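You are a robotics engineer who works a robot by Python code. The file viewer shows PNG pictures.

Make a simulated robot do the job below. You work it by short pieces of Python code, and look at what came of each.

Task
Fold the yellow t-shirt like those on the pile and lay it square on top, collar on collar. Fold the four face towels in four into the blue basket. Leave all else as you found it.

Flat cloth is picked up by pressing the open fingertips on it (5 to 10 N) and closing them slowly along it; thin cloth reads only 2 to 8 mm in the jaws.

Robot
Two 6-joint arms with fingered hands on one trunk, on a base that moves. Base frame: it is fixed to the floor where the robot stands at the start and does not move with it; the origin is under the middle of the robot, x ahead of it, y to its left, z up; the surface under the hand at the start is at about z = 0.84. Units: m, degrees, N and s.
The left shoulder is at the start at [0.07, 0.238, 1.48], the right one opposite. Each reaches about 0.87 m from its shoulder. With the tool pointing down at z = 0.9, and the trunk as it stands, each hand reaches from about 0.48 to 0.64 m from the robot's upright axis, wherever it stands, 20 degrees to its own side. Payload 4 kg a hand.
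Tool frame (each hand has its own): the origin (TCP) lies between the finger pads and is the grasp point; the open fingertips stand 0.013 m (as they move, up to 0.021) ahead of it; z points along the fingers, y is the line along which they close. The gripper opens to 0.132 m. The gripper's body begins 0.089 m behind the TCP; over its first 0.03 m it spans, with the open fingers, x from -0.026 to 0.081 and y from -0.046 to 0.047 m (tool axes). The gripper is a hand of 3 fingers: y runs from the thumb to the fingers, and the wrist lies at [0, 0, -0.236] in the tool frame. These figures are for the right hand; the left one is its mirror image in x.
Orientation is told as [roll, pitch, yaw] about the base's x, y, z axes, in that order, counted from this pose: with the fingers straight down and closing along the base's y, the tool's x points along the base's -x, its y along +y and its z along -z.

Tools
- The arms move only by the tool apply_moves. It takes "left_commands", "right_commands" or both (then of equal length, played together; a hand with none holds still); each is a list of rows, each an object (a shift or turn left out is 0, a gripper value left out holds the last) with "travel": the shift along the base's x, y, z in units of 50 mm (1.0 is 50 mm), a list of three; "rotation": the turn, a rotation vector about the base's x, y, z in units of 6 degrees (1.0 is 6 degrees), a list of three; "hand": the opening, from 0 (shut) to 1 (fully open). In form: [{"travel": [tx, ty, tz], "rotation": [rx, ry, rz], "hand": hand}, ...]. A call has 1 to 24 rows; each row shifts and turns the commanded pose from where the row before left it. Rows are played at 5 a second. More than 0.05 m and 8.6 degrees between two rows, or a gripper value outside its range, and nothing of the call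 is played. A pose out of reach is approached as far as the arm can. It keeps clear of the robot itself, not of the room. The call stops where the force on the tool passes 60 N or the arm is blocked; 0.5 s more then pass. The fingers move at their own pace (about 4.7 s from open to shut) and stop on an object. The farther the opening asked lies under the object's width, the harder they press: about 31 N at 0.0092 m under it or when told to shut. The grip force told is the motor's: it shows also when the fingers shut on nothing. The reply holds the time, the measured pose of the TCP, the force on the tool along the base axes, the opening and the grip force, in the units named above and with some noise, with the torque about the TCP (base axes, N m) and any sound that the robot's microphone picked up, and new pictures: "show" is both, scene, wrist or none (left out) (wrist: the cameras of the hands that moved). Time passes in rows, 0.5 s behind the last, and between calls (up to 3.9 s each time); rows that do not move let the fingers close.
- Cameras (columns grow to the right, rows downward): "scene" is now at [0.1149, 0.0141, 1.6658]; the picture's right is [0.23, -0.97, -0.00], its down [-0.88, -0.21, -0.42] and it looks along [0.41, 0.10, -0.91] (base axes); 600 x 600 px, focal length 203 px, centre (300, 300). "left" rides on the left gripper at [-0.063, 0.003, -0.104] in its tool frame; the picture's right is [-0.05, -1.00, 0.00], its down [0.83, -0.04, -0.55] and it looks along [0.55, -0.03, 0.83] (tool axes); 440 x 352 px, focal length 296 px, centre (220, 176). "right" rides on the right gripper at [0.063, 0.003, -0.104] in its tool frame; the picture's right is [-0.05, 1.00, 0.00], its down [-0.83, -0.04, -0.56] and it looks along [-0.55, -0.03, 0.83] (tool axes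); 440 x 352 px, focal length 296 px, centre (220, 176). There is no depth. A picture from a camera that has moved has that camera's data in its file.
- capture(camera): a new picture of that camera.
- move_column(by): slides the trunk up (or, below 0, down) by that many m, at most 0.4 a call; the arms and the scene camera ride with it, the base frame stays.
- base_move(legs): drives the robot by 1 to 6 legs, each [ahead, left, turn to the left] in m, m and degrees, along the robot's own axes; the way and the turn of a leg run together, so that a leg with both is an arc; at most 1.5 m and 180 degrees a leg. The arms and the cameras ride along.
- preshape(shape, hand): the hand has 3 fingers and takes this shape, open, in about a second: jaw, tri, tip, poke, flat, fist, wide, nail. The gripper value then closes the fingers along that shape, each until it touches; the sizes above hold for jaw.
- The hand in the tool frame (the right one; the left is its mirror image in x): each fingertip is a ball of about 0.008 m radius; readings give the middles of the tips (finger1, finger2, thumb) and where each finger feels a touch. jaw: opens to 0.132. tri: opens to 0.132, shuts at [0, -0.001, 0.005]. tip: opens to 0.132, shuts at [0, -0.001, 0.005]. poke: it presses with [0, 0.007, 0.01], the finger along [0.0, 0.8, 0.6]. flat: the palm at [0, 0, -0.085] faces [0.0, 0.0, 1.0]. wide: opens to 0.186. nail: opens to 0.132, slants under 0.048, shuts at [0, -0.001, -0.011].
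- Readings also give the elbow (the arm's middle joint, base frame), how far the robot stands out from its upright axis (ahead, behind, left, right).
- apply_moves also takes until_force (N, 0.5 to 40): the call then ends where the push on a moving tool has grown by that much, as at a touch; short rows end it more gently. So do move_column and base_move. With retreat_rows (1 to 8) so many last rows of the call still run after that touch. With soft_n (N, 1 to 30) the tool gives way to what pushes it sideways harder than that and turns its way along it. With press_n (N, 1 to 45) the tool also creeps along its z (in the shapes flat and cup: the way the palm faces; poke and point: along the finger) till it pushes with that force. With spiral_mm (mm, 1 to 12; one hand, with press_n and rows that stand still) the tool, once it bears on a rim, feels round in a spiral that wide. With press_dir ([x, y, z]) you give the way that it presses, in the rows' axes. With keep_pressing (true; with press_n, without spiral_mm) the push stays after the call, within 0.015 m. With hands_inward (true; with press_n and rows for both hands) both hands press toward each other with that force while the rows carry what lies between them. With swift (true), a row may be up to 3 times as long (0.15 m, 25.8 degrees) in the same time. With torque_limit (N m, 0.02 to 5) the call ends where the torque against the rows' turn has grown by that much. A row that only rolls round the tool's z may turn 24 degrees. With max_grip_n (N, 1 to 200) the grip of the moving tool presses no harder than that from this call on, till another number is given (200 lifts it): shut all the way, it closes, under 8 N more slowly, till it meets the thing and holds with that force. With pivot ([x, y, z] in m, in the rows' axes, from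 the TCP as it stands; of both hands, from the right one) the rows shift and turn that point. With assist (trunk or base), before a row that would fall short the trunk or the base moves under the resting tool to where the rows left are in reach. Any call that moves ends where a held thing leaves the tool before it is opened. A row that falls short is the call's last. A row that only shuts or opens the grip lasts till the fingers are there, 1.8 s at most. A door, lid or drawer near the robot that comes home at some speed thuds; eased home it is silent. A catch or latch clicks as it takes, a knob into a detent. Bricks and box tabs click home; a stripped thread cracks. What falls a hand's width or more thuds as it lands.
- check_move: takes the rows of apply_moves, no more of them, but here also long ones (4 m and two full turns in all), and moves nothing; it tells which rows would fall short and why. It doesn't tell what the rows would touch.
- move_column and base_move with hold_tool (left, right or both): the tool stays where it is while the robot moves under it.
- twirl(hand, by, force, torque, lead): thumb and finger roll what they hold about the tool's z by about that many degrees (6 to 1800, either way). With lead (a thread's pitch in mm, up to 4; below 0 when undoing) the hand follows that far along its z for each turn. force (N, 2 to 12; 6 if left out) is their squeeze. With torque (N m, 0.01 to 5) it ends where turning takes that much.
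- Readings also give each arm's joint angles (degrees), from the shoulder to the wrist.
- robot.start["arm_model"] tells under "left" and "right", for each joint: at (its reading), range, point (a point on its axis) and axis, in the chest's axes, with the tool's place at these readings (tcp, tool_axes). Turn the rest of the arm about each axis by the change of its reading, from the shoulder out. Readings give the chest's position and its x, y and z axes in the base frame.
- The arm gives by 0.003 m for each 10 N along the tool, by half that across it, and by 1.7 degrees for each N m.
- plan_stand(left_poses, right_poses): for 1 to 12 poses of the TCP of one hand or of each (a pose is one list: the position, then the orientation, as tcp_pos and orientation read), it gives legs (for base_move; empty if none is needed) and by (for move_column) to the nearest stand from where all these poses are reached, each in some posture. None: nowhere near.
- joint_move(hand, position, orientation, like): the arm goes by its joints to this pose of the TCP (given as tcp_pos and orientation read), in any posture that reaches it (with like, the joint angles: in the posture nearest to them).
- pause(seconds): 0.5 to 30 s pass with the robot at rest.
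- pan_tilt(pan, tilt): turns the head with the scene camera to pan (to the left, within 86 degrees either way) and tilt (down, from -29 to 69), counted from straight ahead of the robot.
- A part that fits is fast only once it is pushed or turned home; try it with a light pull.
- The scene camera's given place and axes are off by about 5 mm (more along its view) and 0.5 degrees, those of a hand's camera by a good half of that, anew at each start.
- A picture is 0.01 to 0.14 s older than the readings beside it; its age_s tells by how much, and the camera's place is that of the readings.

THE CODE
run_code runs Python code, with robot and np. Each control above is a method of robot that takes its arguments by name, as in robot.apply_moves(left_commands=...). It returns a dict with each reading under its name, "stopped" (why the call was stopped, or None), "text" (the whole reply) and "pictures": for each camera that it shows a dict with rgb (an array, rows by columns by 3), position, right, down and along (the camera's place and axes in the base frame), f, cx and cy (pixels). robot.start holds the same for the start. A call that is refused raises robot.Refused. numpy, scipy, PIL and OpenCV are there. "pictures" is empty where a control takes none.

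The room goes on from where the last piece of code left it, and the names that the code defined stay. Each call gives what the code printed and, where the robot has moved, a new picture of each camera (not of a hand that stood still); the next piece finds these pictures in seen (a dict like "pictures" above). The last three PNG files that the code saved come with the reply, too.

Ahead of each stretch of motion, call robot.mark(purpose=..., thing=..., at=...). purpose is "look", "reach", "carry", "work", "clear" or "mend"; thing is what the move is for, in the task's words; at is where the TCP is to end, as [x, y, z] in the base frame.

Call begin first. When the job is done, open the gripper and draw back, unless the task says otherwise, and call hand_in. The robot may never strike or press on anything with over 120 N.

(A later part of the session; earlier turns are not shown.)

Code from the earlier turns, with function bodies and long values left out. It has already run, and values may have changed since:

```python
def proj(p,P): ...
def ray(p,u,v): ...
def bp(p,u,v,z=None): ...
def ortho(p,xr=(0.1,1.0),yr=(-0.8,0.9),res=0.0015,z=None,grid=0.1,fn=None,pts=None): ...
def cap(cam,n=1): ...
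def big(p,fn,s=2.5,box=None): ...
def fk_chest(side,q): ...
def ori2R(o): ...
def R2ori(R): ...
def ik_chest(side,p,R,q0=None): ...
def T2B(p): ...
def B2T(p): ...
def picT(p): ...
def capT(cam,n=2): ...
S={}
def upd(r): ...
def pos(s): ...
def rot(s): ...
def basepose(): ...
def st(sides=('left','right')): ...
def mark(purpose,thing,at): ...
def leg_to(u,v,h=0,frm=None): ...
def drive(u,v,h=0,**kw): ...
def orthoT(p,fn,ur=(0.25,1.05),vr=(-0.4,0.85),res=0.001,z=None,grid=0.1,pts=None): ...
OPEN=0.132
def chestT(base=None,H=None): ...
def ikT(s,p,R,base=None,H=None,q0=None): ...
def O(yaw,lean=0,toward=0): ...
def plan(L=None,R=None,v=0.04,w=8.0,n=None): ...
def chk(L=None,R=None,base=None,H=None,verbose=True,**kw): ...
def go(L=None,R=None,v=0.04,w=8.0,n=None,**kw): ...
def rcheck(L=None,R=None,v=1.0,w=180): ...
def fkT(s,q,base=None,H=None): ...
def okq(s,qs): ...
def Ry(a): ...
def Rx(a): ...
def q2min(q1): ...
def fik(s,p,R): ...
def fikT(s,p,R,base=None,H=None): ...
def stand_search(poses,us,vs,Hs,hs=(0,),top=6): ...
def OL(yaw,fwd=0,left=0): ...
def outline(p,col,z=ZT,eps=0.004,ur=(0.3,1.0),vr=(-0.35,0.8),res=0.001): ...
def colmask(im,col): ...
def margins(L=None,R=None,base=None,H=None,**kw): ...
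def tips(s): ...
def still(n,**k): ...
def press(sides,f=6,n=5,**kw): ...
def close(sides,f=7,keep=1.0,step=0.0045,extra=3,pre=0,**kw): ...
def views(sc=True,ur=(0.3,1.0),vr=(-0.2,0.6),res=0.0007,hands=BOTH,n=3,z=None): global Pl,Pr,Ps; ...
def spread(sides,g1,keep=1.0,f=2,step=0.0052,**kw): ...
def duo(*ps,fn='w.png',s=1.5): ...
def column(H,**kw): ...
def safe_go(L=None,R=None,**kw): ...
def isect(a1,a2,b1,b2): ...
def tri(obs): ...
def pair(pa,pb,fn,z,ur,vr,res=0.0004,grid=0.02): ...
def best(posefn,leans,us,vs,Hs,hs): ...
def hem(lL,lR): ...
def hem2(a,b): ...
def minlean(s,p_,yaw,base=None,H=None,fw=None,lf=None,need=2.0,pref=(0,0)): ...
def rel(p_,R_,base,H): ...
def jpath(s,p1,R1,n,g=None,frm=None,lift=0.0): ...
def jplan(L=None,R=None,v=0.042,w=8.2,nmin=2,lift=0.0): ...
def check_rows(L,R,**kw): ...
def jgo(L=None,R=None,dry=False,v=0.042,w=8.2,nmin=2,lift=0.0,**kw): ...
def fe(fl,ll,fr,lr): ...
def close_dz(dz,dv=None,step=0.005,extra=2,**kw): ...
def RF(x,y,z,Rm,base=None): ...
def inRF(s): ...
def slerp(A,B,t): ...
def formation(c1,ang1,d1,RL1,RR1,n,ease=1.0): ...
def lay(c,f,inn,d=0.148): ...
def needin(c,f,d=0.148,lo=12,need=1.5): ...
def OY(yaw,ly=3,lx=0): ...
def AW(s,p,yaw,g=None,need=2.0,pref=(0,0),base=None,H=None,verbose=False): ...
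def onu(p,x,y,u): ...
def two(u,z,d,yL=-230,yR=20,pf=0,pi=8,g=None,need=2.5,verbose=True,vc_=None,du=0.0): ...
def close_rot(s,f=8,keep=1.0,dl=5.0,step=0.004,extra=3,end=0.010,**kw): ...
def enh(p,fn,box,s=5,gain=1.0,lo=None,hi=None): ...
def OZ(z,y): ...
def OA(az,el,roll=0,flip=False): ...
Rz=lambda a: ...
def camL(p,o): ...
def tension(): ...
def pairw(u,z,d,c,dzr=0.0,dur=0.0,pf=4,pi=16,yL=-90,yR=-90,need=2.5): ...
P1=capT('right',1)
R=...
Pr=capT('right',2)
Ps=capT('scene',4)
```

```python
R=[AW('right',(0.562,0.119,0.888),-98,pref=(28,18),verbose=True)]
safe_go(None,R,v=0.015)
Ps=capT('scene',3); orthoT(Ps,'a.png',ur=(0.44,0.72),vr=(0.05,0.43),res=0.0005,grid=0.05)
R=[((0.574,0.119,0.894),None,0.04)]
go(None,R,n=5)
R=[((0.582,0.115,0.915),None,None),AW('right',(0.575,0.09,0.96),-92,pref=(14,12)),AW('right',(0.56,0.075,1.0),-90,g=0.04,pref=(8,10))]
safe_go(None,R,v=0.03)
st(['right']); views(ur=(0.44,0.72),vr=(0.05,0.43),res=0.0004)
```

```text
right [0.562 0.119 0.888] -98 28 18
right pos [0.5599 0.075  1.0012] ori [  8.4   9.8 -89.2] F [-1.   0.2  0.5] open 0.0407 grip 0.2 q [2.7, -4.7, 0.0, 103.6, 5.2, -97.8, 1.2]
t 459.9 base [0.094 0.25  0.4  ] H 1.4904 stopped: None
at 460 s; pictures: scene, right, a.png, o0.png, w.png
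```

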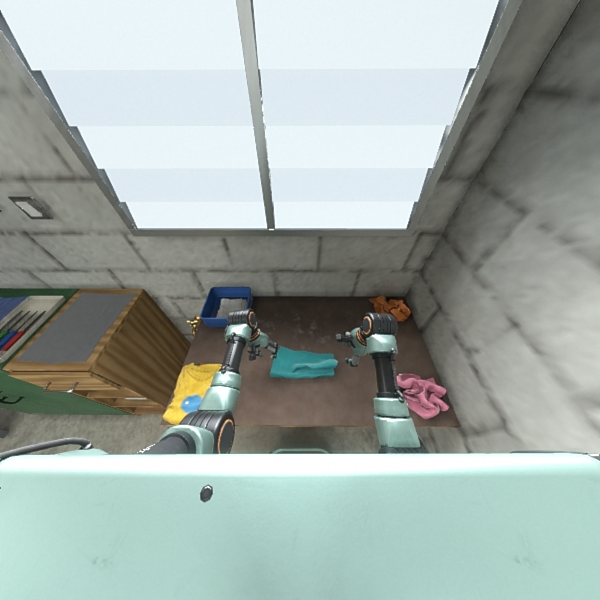

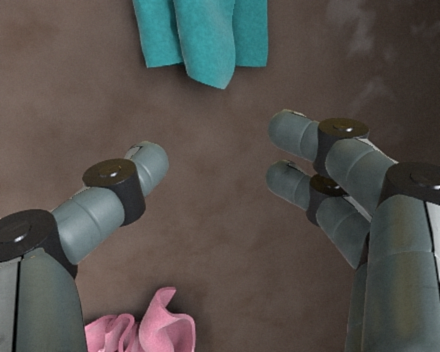

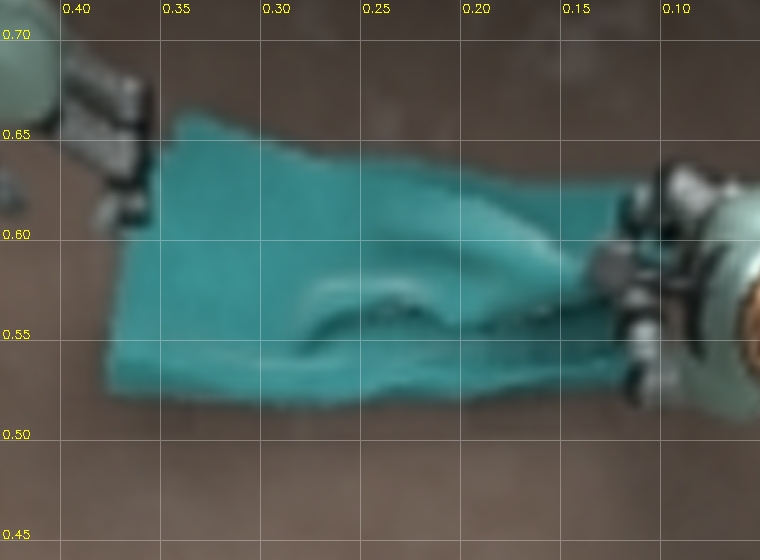

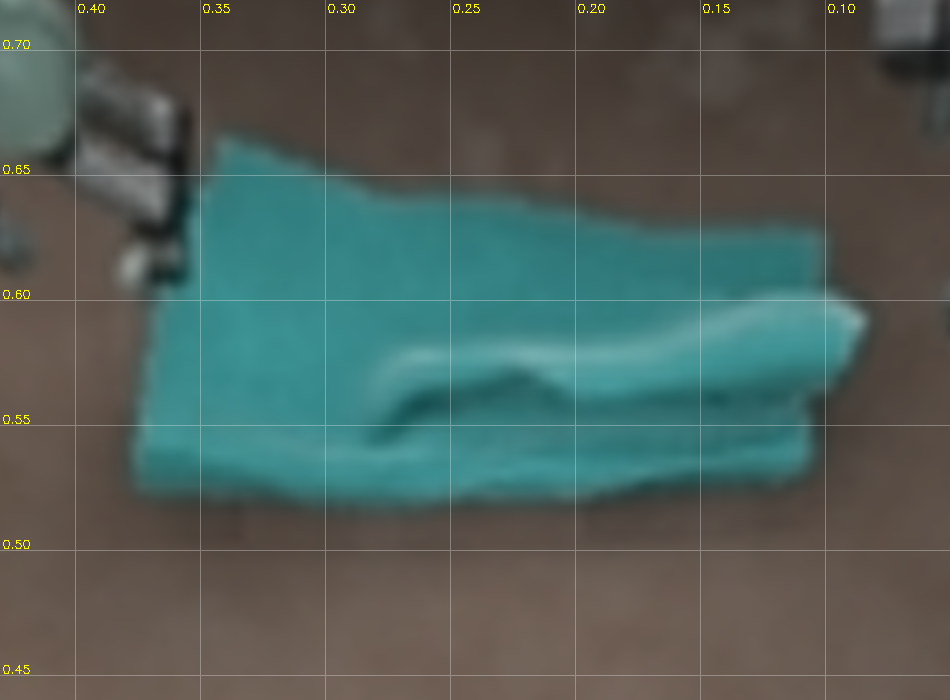

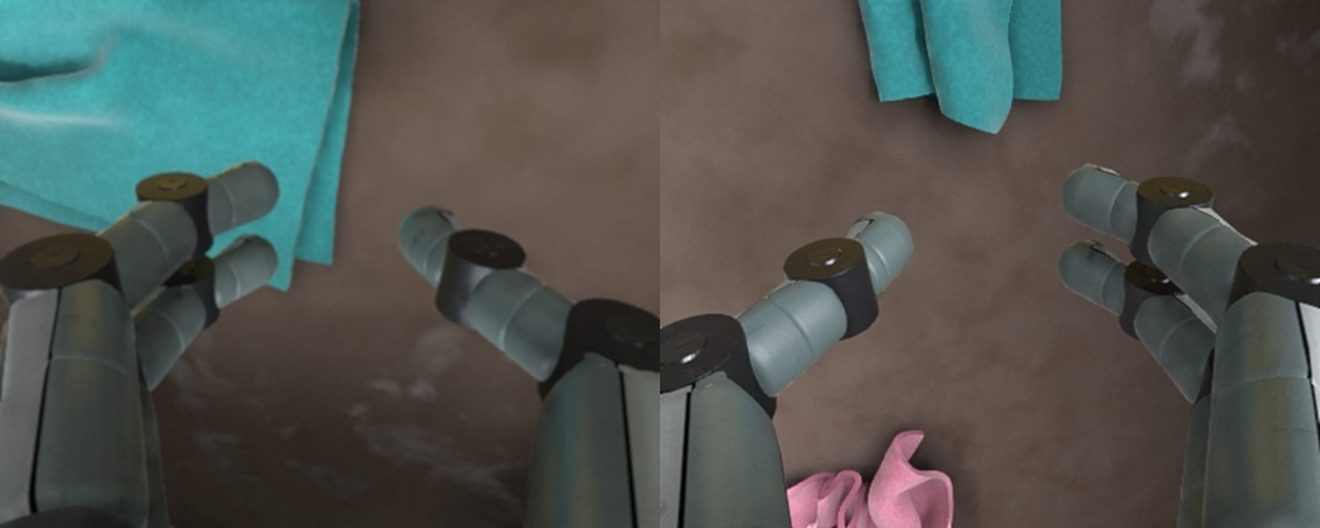

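```python
mark('mend','teal face towel',(0.578,0.115,0.874))
RR_=OL(0,0,40)
print(fikT('right',(0.58,0.05,0.89),RR_)[:2],fikT('right',(0.58,0.118,0.874),RR_)[:2])
jgo(R=((0.58,0.05,0.892),RR_,0.03))
st(['right']); print(tips('right').round(3)); Pr=capT('right',5); enh(Pr,'a.png',(120,0,440,260),4)
```

```text
(array([  18.75052198,   12.19762143,    0.        ,   50.88126987,
         52.4201027 ,  -79.85580929, -108.60835485]), np.float64(12.960423291407961)) (array([  18.7985484 ,    4.87645481,    0.        ,   49.54086542,
         46.33413068,  -75.46436986, -106.49378657]), np.float64(12.513621806129889))
right pos [0.5806 0.0499 0.8913] ori [40.1  0.2 -0.1] F [-0.2  0.6  1.2] open 0.0308 grip 0.1 q [17.8, 12.4, 0.0, 52.9, 52.7, -80.6, -107.6]
t 463.8 base [0.094 0.25  0.4  ] H 1.4904 stopped: None
[[0.569 0.07  0.902]
 [0.592 0.07  0.902]
 [0.581 0.034 0.873]]
at 464 s; pictures: scene, right, a.png
```

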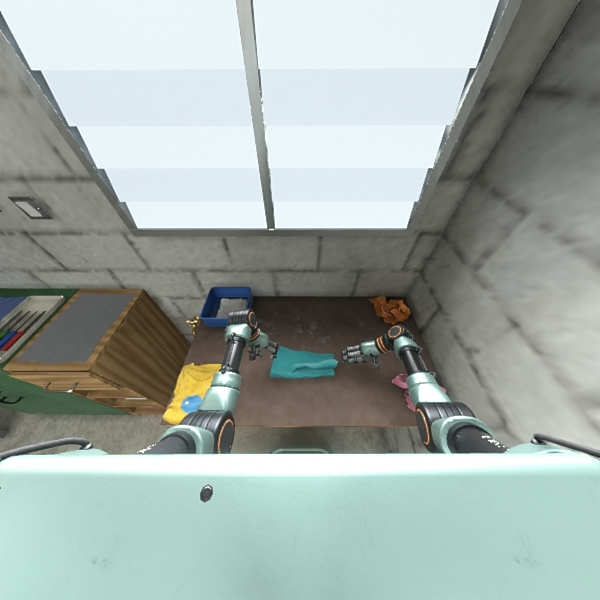

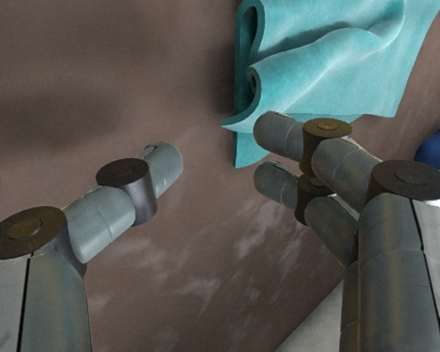

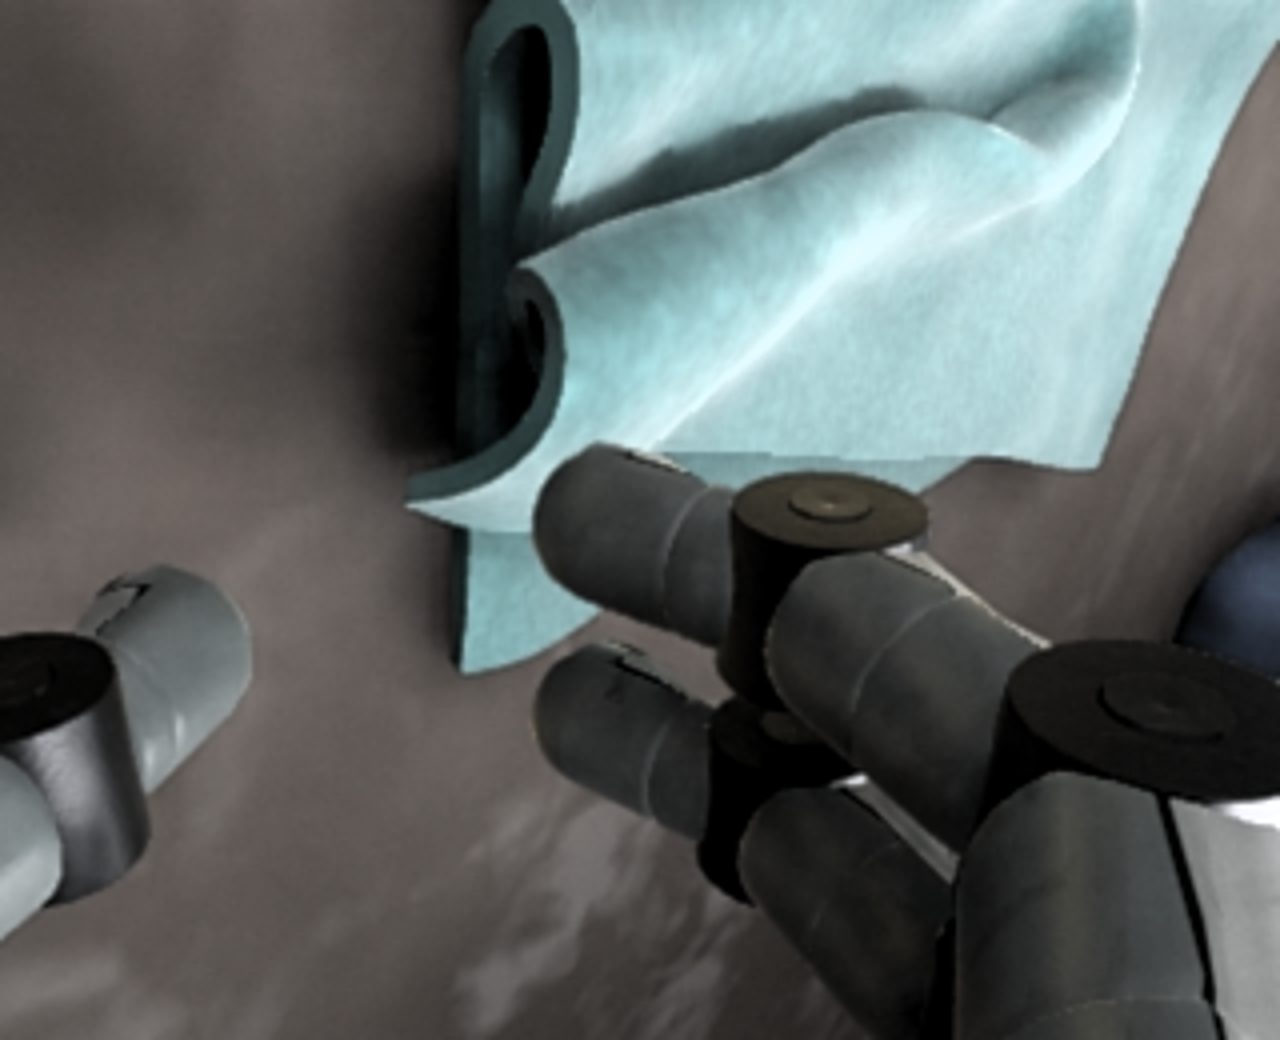

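```python
def camAt(P,s,p,o):
    "the camera of hand s (present picture P) as it stood at TCP pose p,o"
    M=ori2R(o)@rot(s).T
    return dict(position=np.array(p)+M@(P['position']-pos(s)),right=M@P['right'],down=M@P['down'],along=M@P['along'],f=P['f'],cx=P['cx'],cy=P['cy'])
c0=camAt(Pr,'right',[0.5599,0.075,1.0012],[8.4,9.8,-89.2])
print('tip',tri([(Pr,(222,126)),(c0,(223,89))]))
print('near shoulder',tri([(Pr,(250,65)),(c0,(187,72))]))
print('top',tri([(Pr,(261,88)),(c0,(200,81))]),tri([(Pr,(254,108)),(c0,(212,86))]))
print('BR',tri([(Pr,(236,168)),(c0,(267,66))]))
print('TL',bp(Pr,395,116.5,0.848).round(3))
```

```text
tip (array([0.5847, 0.0832, 0.8525]), [4.3, 2.8])
near shoulder (array([0.5548, 0.1001, 0.8576]), [3.6, 2.2])
top (array([0.5632, 0.0939, 0.8715]), [2.5, 1.5]) (array([0.5724, 0.0893, 0.8712]), [2.4, 1.5])
BR (array([0.6246, 0.0991, 0.845 ]), [1.6, 1.2])
TL [0.665 0.35  0.848]
at 464 s; pictures: none, as the robot has not moved
```

```python
print('left lean',minlean('left',(0.639,0.3284,0.858),-235,fw=np.arange(-20,21,1),lf=np.arange(-25,21,1),need=1.0,pref=(-6,-4)))
for bv in (0.22,0.20): print(bv,minlean('left',(0.639,0.3284,0.858),-235,base=(0.094,bv,0),H=1.49,fw=np.arange(-20,21,1),lf=np.arange(-25,21,1),need=1.0,pref=(-6,-4)))
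pr=pos('right'); th=tips('right')[2]
R=[(pr+np.array([0.570,0.066,0.857])-th,None,None),(pr+np.array([0.572,0.104,0.857])-th,None,None)]
L=[AW('left',(0.615,0.355,0.915),-212,g=0.035,pref=(-4,-6),verbose=True),AW('left',(0.639,0.331,0.89),-235,g=0.035,pref=(-6,-4),need=1.5,verbose=True)]
safe_go(L,R,v=[0.02,0.012])
st(); print(tips('right').round(3)); Pr=capT('right',2); Pl=capT('left',2); duo(Pl,Pr)
orthoT(Pl,'b.png',ur=(0.56,0.70),vr=(0.26,0.40),res=0.0002,grid=0.01,z=0.847)
```

```text
left lean (np.float64(5.0), np.int64(-1), np.int64(-4))
0.22 (np.float64(3.0), np.int64(-3), np.int64(-4))
0.2 (np.float64(2.0), np.int64(-4), np.int64(-4))
left [0.615 0.355 0.915] -212 -8 -10
left [0.639 0.331 0.89 ] -235 -6 -4
left pos [0.6398 0.3312 0.8896] ori [  7.2  -0.3 124.8] F [ 0.7 -0.1  0.1] open 0.0347 grip 0.0 q [39.6, -13.3, 0.0, 27.7, -5.7, -73.4, -134.6]
right pos [0.5714 0.1203 0.8753] ori [40.1  0.2 -0.1] F [0.2 0.7 1.6] open 0.0308 grip 0.0 q [15.5, 4.8, 0.0, 55.0, 46.3, -76.8, -104.6]
t 466.0 base [0.094 0.25  0.4  ] H 1.4904 stopped: None
[[0.559 0.14  0.886]
 [0.583 0.14  0.886]
 [0.571 0.105 0.857]]
at 466 s; pictures: scene, right, left, w.png, b.png
```

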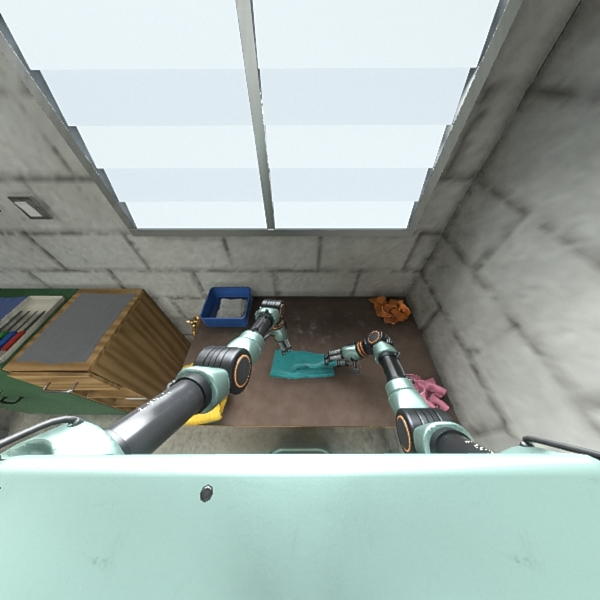

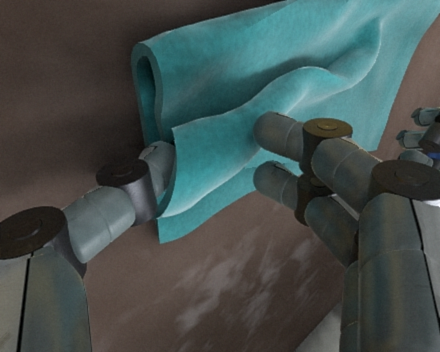

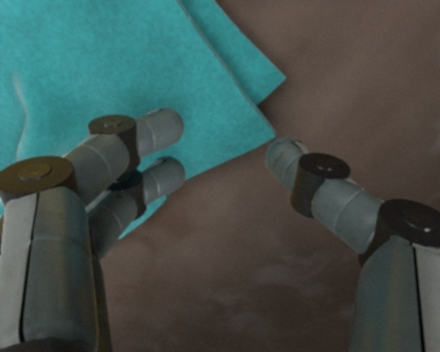

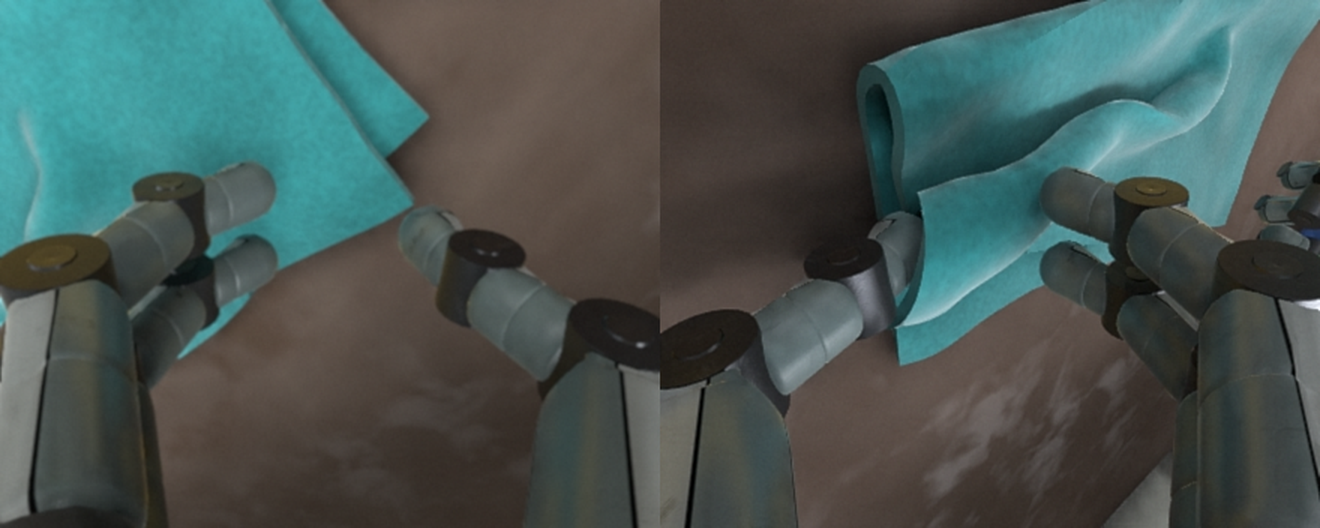

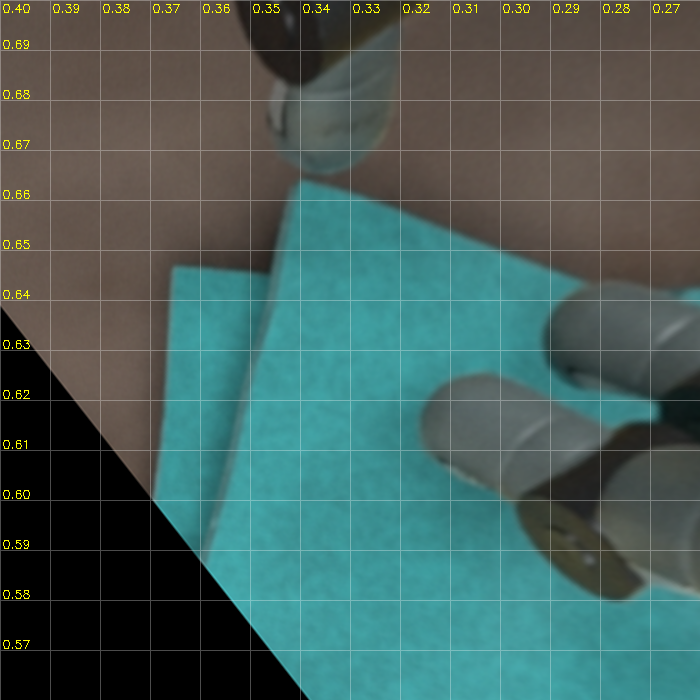

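```python
RL_=OY(-235,6.5)
L=[((0.637,0.3214,0.861),RL_,None)]
print(rcheck(L,None)['text'],margins(L,None))
g=S['right_opening']; y=rot('right')[:,1]
rows=[{'travel':(T2B(-y*(g-0.004)/2/5*0.8)/0.05).tolist(),'hand':g*(1-(i+1)/5)/OPEN} for i in range(5)]+[{'hand':0.0}]*2
rl,_=plan(L,None,n=7)
if rcheck(L,None)['text'].startswith('every'):
    upd(robot.apply_moves(left_commands=rl['left'],right_commands=rows))
    press(['left'],7,4)
    st(); print(tips('left').round(4)); Pr=capT('right',1); Pl=capT('left',1); duo(Pl,Pr)
```

```text
left hand would fall short: row 1 (row 1: the arm is stretched; short by 0.016 m and 0.0 degrees; no clear posture reaches the last pose from here; it does with the base 0.071 m ahead and -0.071 to the left; with assist the robot looks for a place from which the rows are in reach)
left fingertips at the last pose, as now bent (base frame): [[0.669, 0.153, 0.859], [0.677, 0.13, 0.859], [0.721, 0.159, 0.854]] {'left': (-15.6, 0, 1)}
at 466 s; pictures: scene
```

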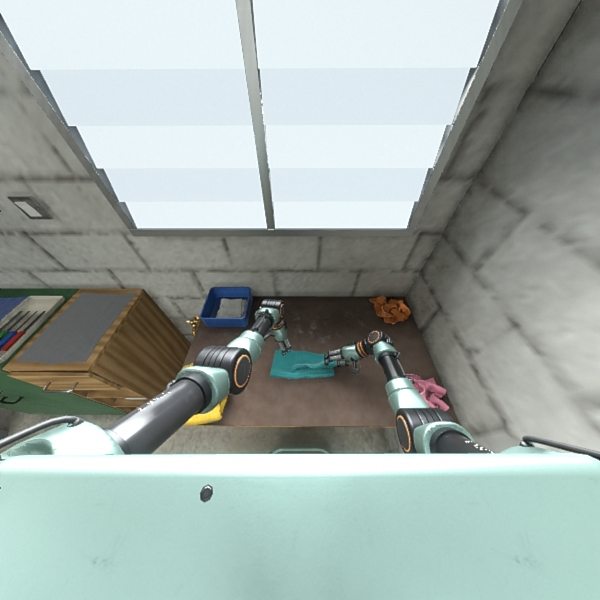

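```python
L=[((0.637,0.3214,0.892),OY(-235,6.5,0),None)]
t=rcheck(L,None)['text']; print(t,margins(L,None))
if t.startswith('every'):
    rl,_=plan(L,None,n=7)
    upd(robot.apply_moves(left_commands=rl['left'],right_commands=rows))
    column(1.4904-0.032,hold_tool='right')
    press(['left'],7,4)
    st(); print(tips('left').round(4)); Pr=capT('right',1); Pl=capT('left',1); duo(Pl,Pr)
```

```text
every row is in reach
left fingertips at the last pose, as now bent (base frame): [[0.669, 0.153, 0.89], [0.677, 0.13, 0.89], [0.721, 0.159, 0.885]] {'left': (1.1, 0, 1)}
left pos [0.6379 0.3219 0.8584] ori [6.200e+00 1.000e-01 1.254e+02] F [-0.7  1.   7.3] open 0.0343 grip 0.1 q [37.9, -14.4, 0.0, 30.5, -7.1, -73.7, -133.3]
right pos [0.5714 0.1128 0.8687] ori [40.1  0.2 -0.2] F [0.5 1.7 2.1] open 0.0 grip 31.1 q [13.5, 6.0, 0.0, 62.4, 46.7, -81.0, -100.8]
t 470.6 base [0.094 0.25  0.4  ] H 1.458 stopped: None
[[0.6099 0.3161 0.856 ]
 [0.6235 0.2965 0.8563]
 [0.6589 0.3369 0.8507]]
at 471 s; pictures: scene, right, left, w.png
```

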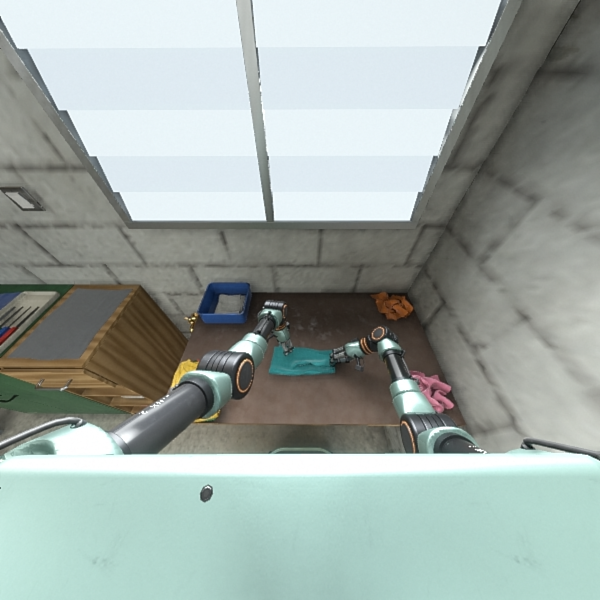

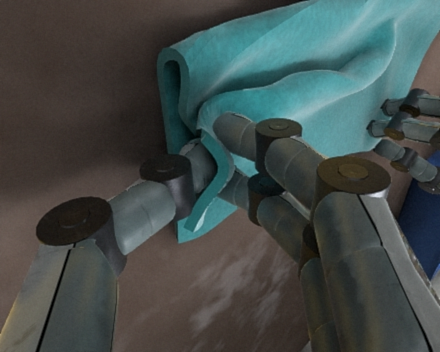

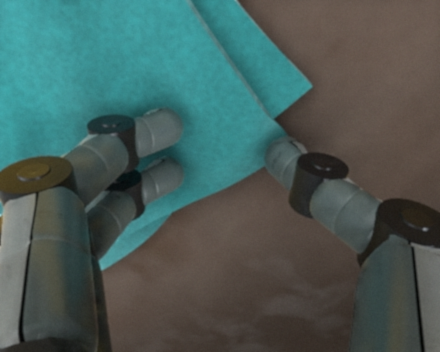

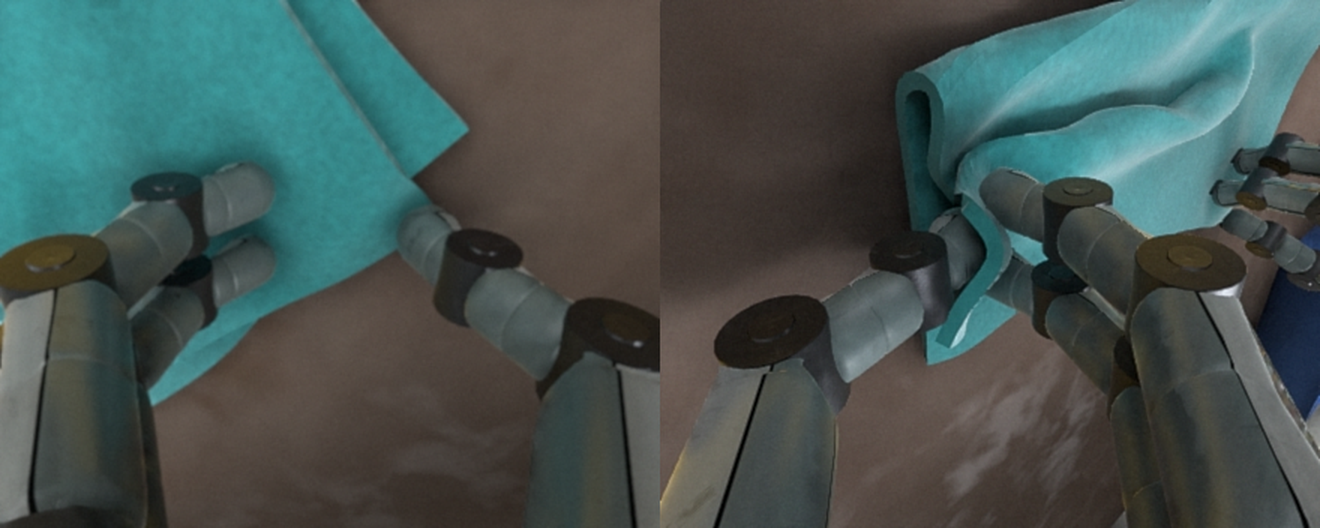

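```python
close_rot('left',7,keep=0.6,dl=2.0,end=0.008)
st(['left']); print(tips('left').round(4)); Pl=capT('left',1); Pr=capT('right',1); duo(Pl,Pr)
```

```text
left pos [0.6324 0.3176 0.856 ] ori [8.400e+00 1.000e-01 1.252e+02] F [2.4 0.1 6.1] open 0.011 grip 30.6 q [39.3, -14.2, 0.0, 27.5, -5.2, -73.5, -133.8]
t 473.3 base [0.094 0.25  0.4  ] H 1.4579 stopped: None
[[0.6171 0.3216 0.8546]
 [0.6316 0.303  0.8543]
 [0.6382 0.3219 0.855 ]]
at 473 s; pictures: scene, left, w.png
```

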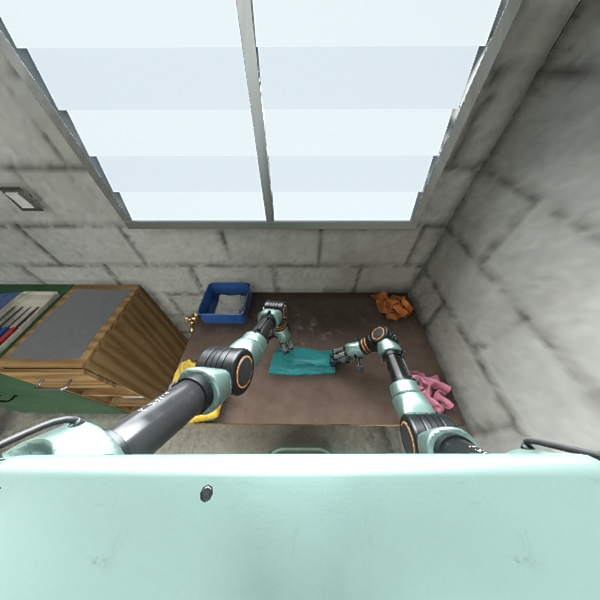

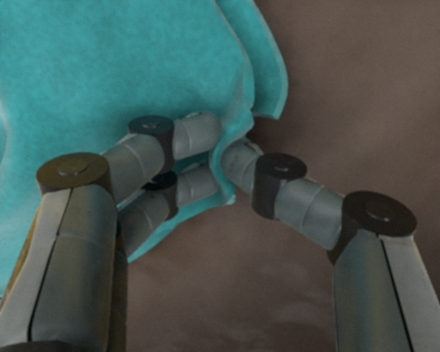

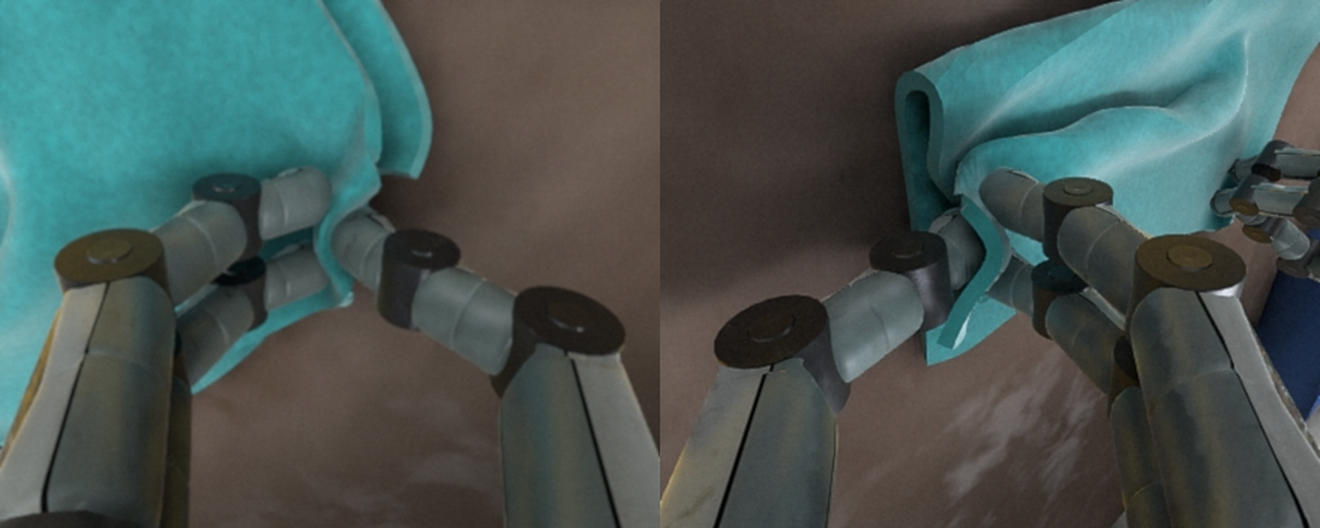

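```python
L=[AW('left',(0.622,0.328,0.89),-235,pref=(-6,-8),verbose=True)]
R=[((0.566,0.122,0.895),OL(0,4,36),None)]
safe_go(L,R,v=0.015)
st(); Pl=capT('left',2); Pr=capT('right',2); duo(Pl,Pr)
```

```text
left [0.622 0.328 0.89 ] -235 -10 -12
left pos [0.6189 0.3269 0.8872] ori [ 15.3   3.9 125.5] F [ 0.6 -0.6  0. ] open 0.0106 grip 31.0 q [32.2, -11.5, 0.0, 45.6, 3.4, -87.1, -138.9]
right pos [0.5661 0.1217 0.8948] ori [36.  -3.6 -1.3] F [-0.2  1.1  1.1] open 0.0 grip 31.1 q [7.0, 4.0, 0.0, 77.9, 40.3, -82.5, -94.6]
t 474.4 base [0.094 0.25  0.4  ] H 1.4579 stopped: None
at 474 s; pictures: scene, right, left, w.png
```

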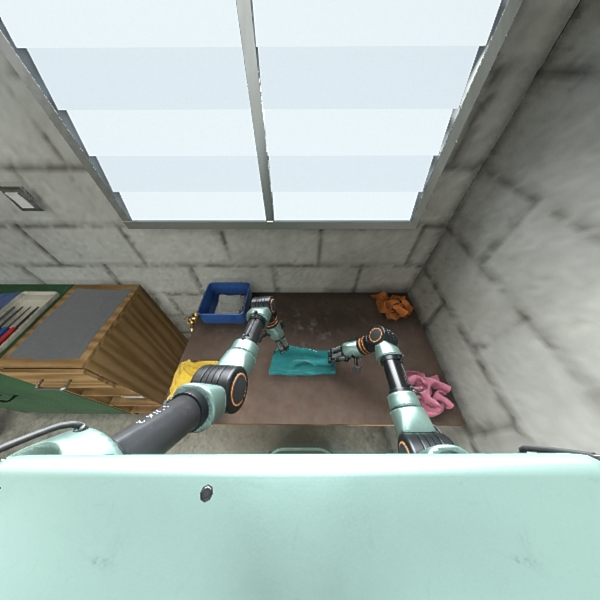

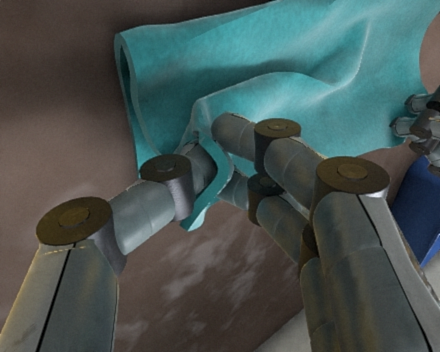

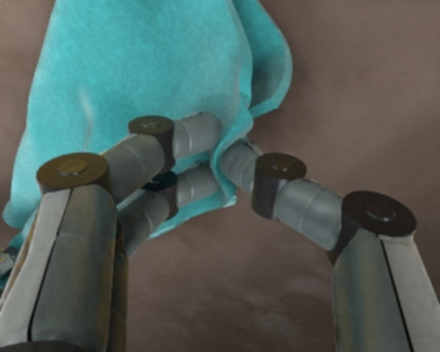

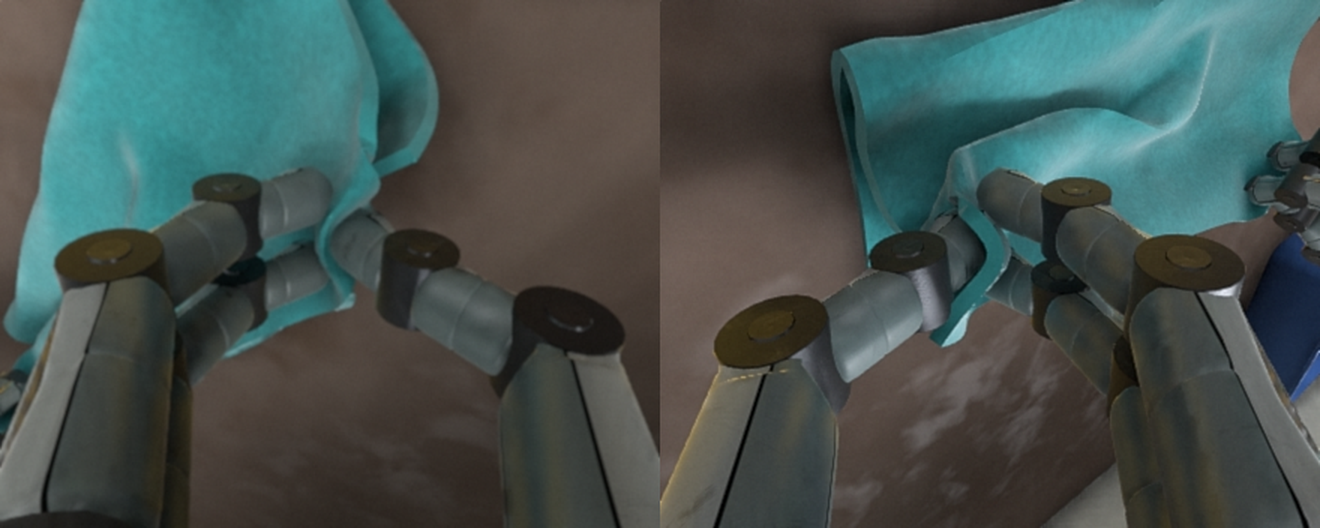

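```python
upd(robot.apply_moves(left_commands=[{'hand':0.0135/OPEN},{'hand':0.0165/OPEN},{'hand':0.0165/OPEN}]))
st(['left']); Pl=capT('left',2); enh(Pl,'a.png',(100,0,400,280),3.5)
```

```text
left pos [0.6188 0.3271 0.8873] ori [ 15.3   3.9 125.5] F [ 0.6 -0.3  0.2] open 0.0163 grip 0.0 q [32.2, -11.5, 0.0, 45.6, 3.3, -87.1, -138.8]
t 475.7 base [0.094 0.25  0.4  ] H 1.4579 stopped: None
at 476 s; pictures: scene, left, a.png
```

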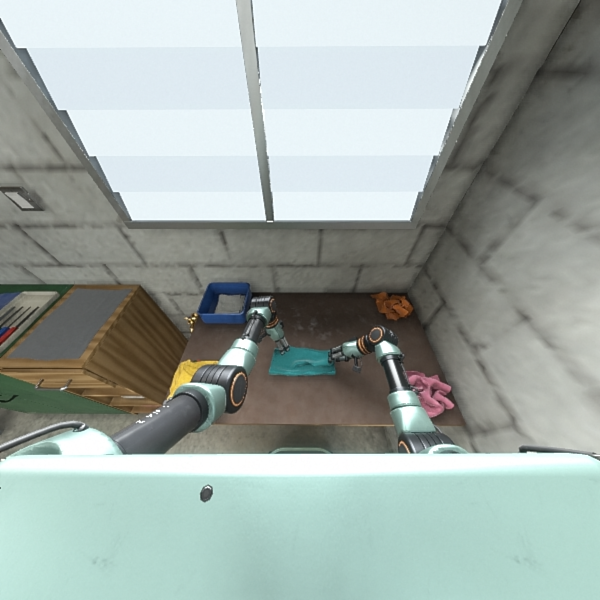

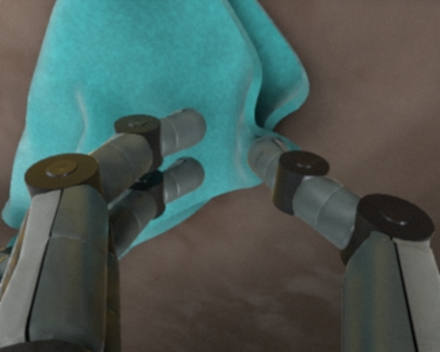

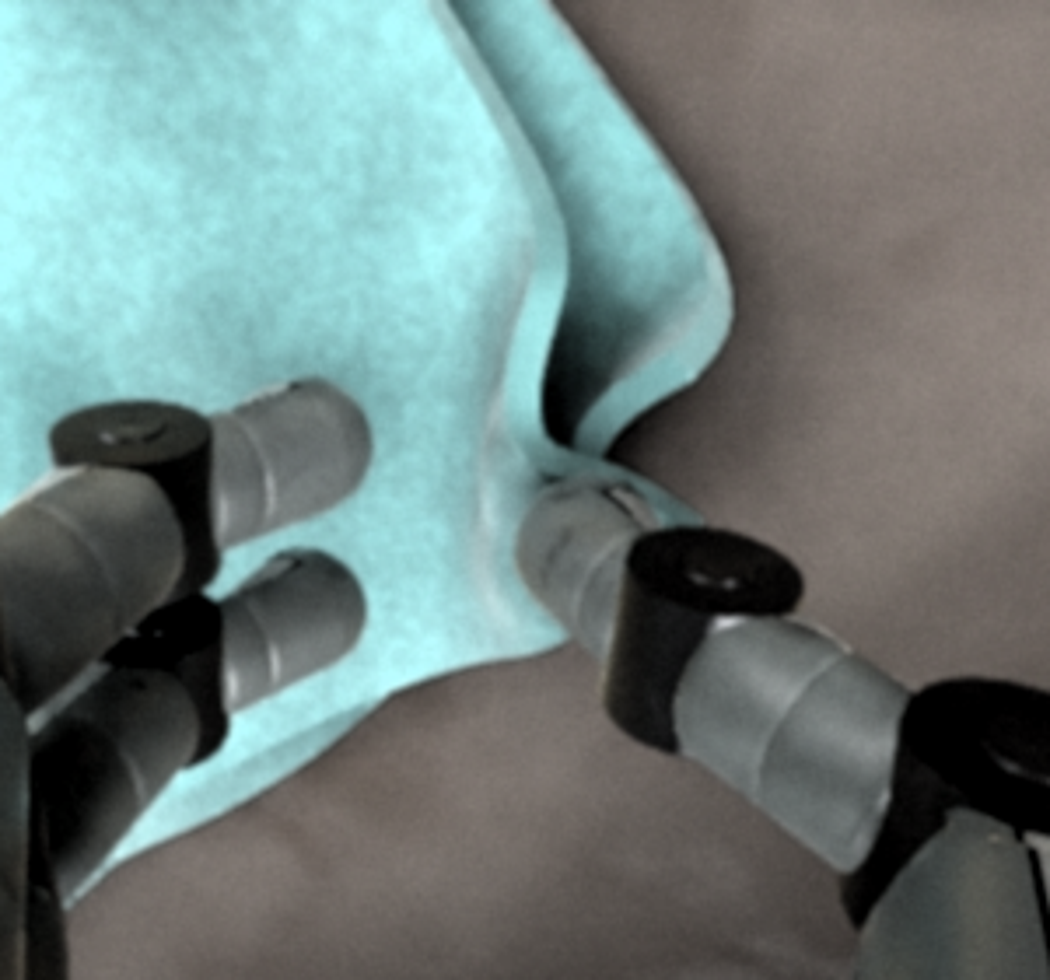

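```python
Pl0=Pl
L=[AW('left',(0.655,0.36,0.905),-230,g=0.032,pref=(-12,-16),verbose=True)]
safe_go(L,None,v=0.02)
st(['left']); Pl=capT('left',3); enh(Pl,'a.png',(40,0,400,280),3.2); Pr=capT('right',3); enh(Pr,'b.png',(320,20,440,200),5); Ps=capT('scene',4); enh(Ps,'c.png',(255,325,345,385),10)
```

```text
left [0.655 0.36  0.905] -230 -12 -16
left pos [0.6553 0.3598 0.9046] ori [ 19.4   4.6 130.6] F [ 0.4 -0.1  0.1] open 0.0334 grip 0.0 q [44.2, -6.0, 0.0, 28.3, 12.5, -83.6, -138.5]
t 477.2 base [0.094 0.25  0.4  ] H 1.4579 stopped: None
at 477 s; pictures: scene, left, a.png, b.png, c.png
```

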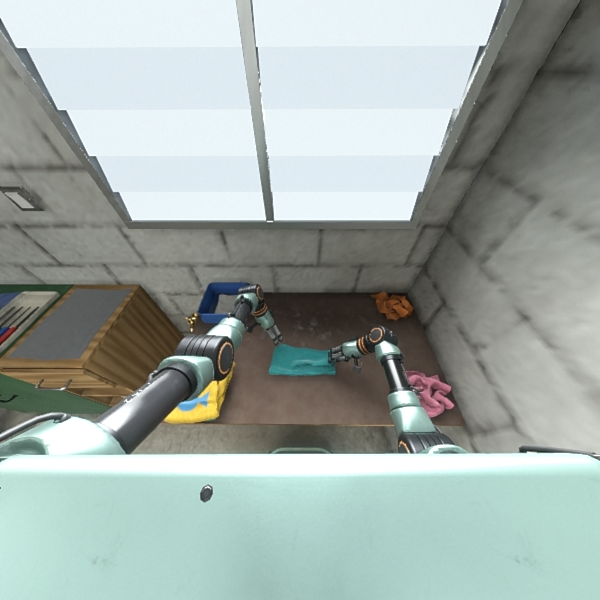

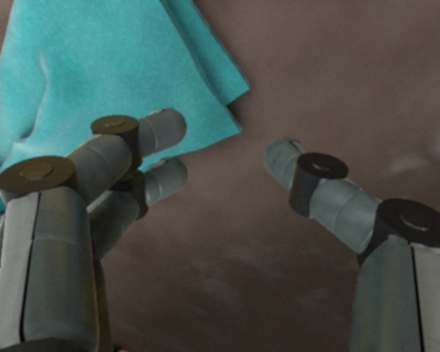

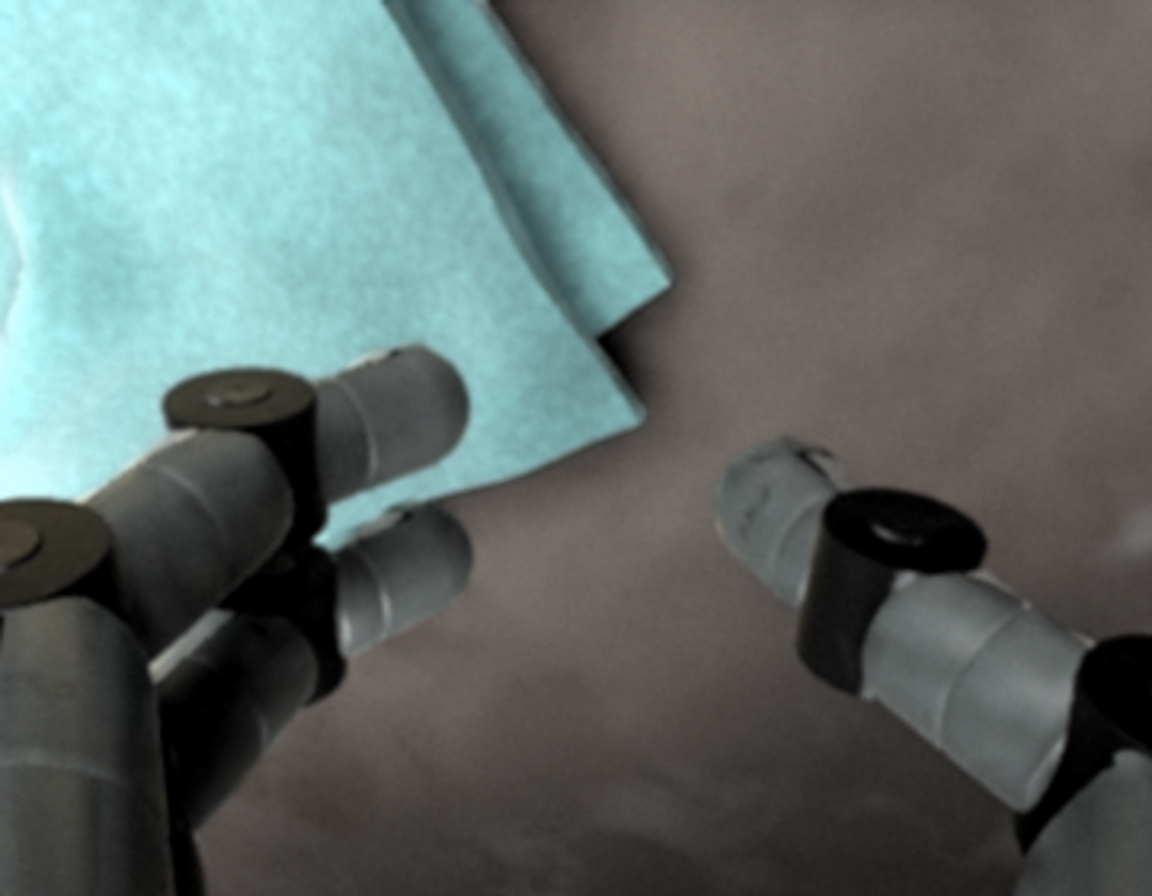

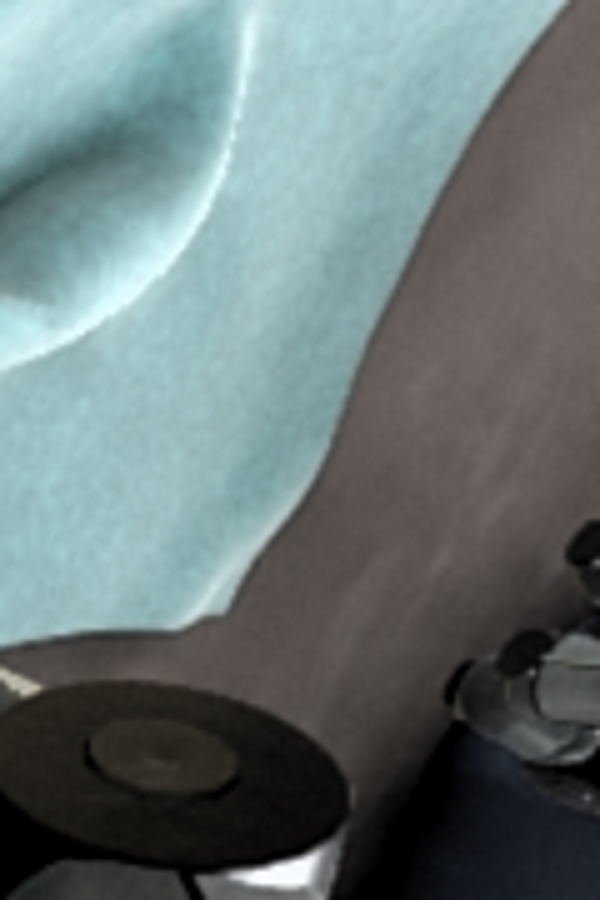

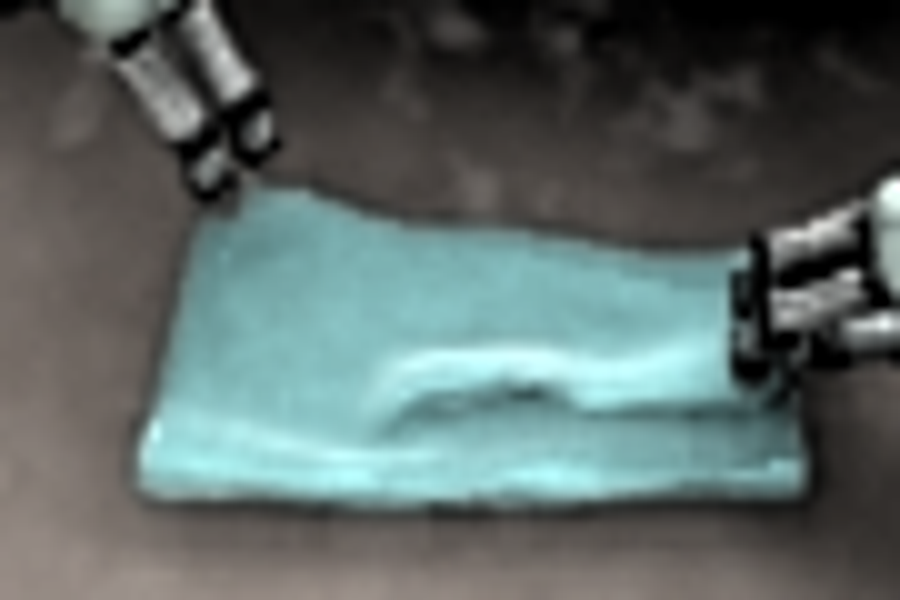

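```python
c=bp(Pl,241,129,0.847); print(c.round(4), bp(Pl,249,89,0.843).round(4))
yaw=-238; yd=np.array([np.cos(np.radians(yaw+90)),np.sin(np.radians(yaw+90)),0])
g=0.035; th0=c+yd*0.008; tc0=th0+yd*(g+0.016)/2; drag=np.array([0.034,0.014,0])
print(tc0,tc0+drag)
b=basepose()
for H in (1.43,1.42,1.41,1.40):
    print(H,[round(fikT('left',(p[0],p[1],z),OY(yaw,ly),b,H)[1],1) for p,z,ly in ((tc0,0.90,11),(tc0,0.861,11),(tc0+drag,0.861,11),(tc0+drag,0.856,3),(tc0+drag-yd*0.012,0.855,4))])
```

```text
[0.6609 0.3427 0.847 ] [0.6471 0.3616 0.843 ]
[0.63253204 0.32490377 0.847     ] [0.66653204 0.33890377 0.847     ]
1.43 [np.float64(-1.3), np.float64(1.0), np.float64(-15.1), np.float64(1.9), np.float64(-10.8)]
1.42 [np.float64(-1.7), np.float64(0.3), np.float64(-12.5), np.float64(1.2), np.float64(3.7)]
1.41 [np.float64(-2.1), np.float64(-0.3), np.float64(-10.0), np.float64(0.5), np.float64(3.2)]
1.4 [np.float64(-2.5), np.float64(-0.8), np.float64(4.3), np.float64(-0.1), np.float64(2.5)]
at 477 s; pictures: none, as the robot has not moved
```

```python
poses=[('left',(p[0],p[1],z),OY(yaw,ly)) for p,z,ly in ((tc0,0.88,11),(tc0,0.861,11),(tc0+drag,0.861,11),(tc0+drag,0.856,3),(tc0+drag-yd*0.012,0.855,4))]
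poses+=[('right',pos('right'),rot('right')),('right',(0.49,0.125,0.92),OL(0,6,40)),('right',(0.60,0.12,0.87),OL(0,0,36)),('left',(0.495,0.335,0.93),OL(-235,0,-34))]
print(stand_search(poses,np.arange(0.08,0.17,0.01),np.arange(0.17,0.26,0.01),[1.458],top=5))
print(stand_search(poses,np.arange(0.08,0.17,0.01),np.arange(0.17,0.26,0.01),[1.42],top=3))
```

```text
[(3.1, 0.12, 0.19, 1.458, 0), (3.0, 0.12, 0.18, 1.458, 0), (2.8, 0.13, 0.18, 1.458, 0), (2.2, 0.12, 0.2, 1.458, 0), (2.0, 0.14, 0.18, 1.458, 0)]
[(4.0, 0.1, 0.19, 1.42, 0), (3.1, 0.1, 0.2, 1.42, 0), (2.9, 0.11, 0.19, 1.42, 0)]
at 477 s; pictures: none, as the robot has not moved
```

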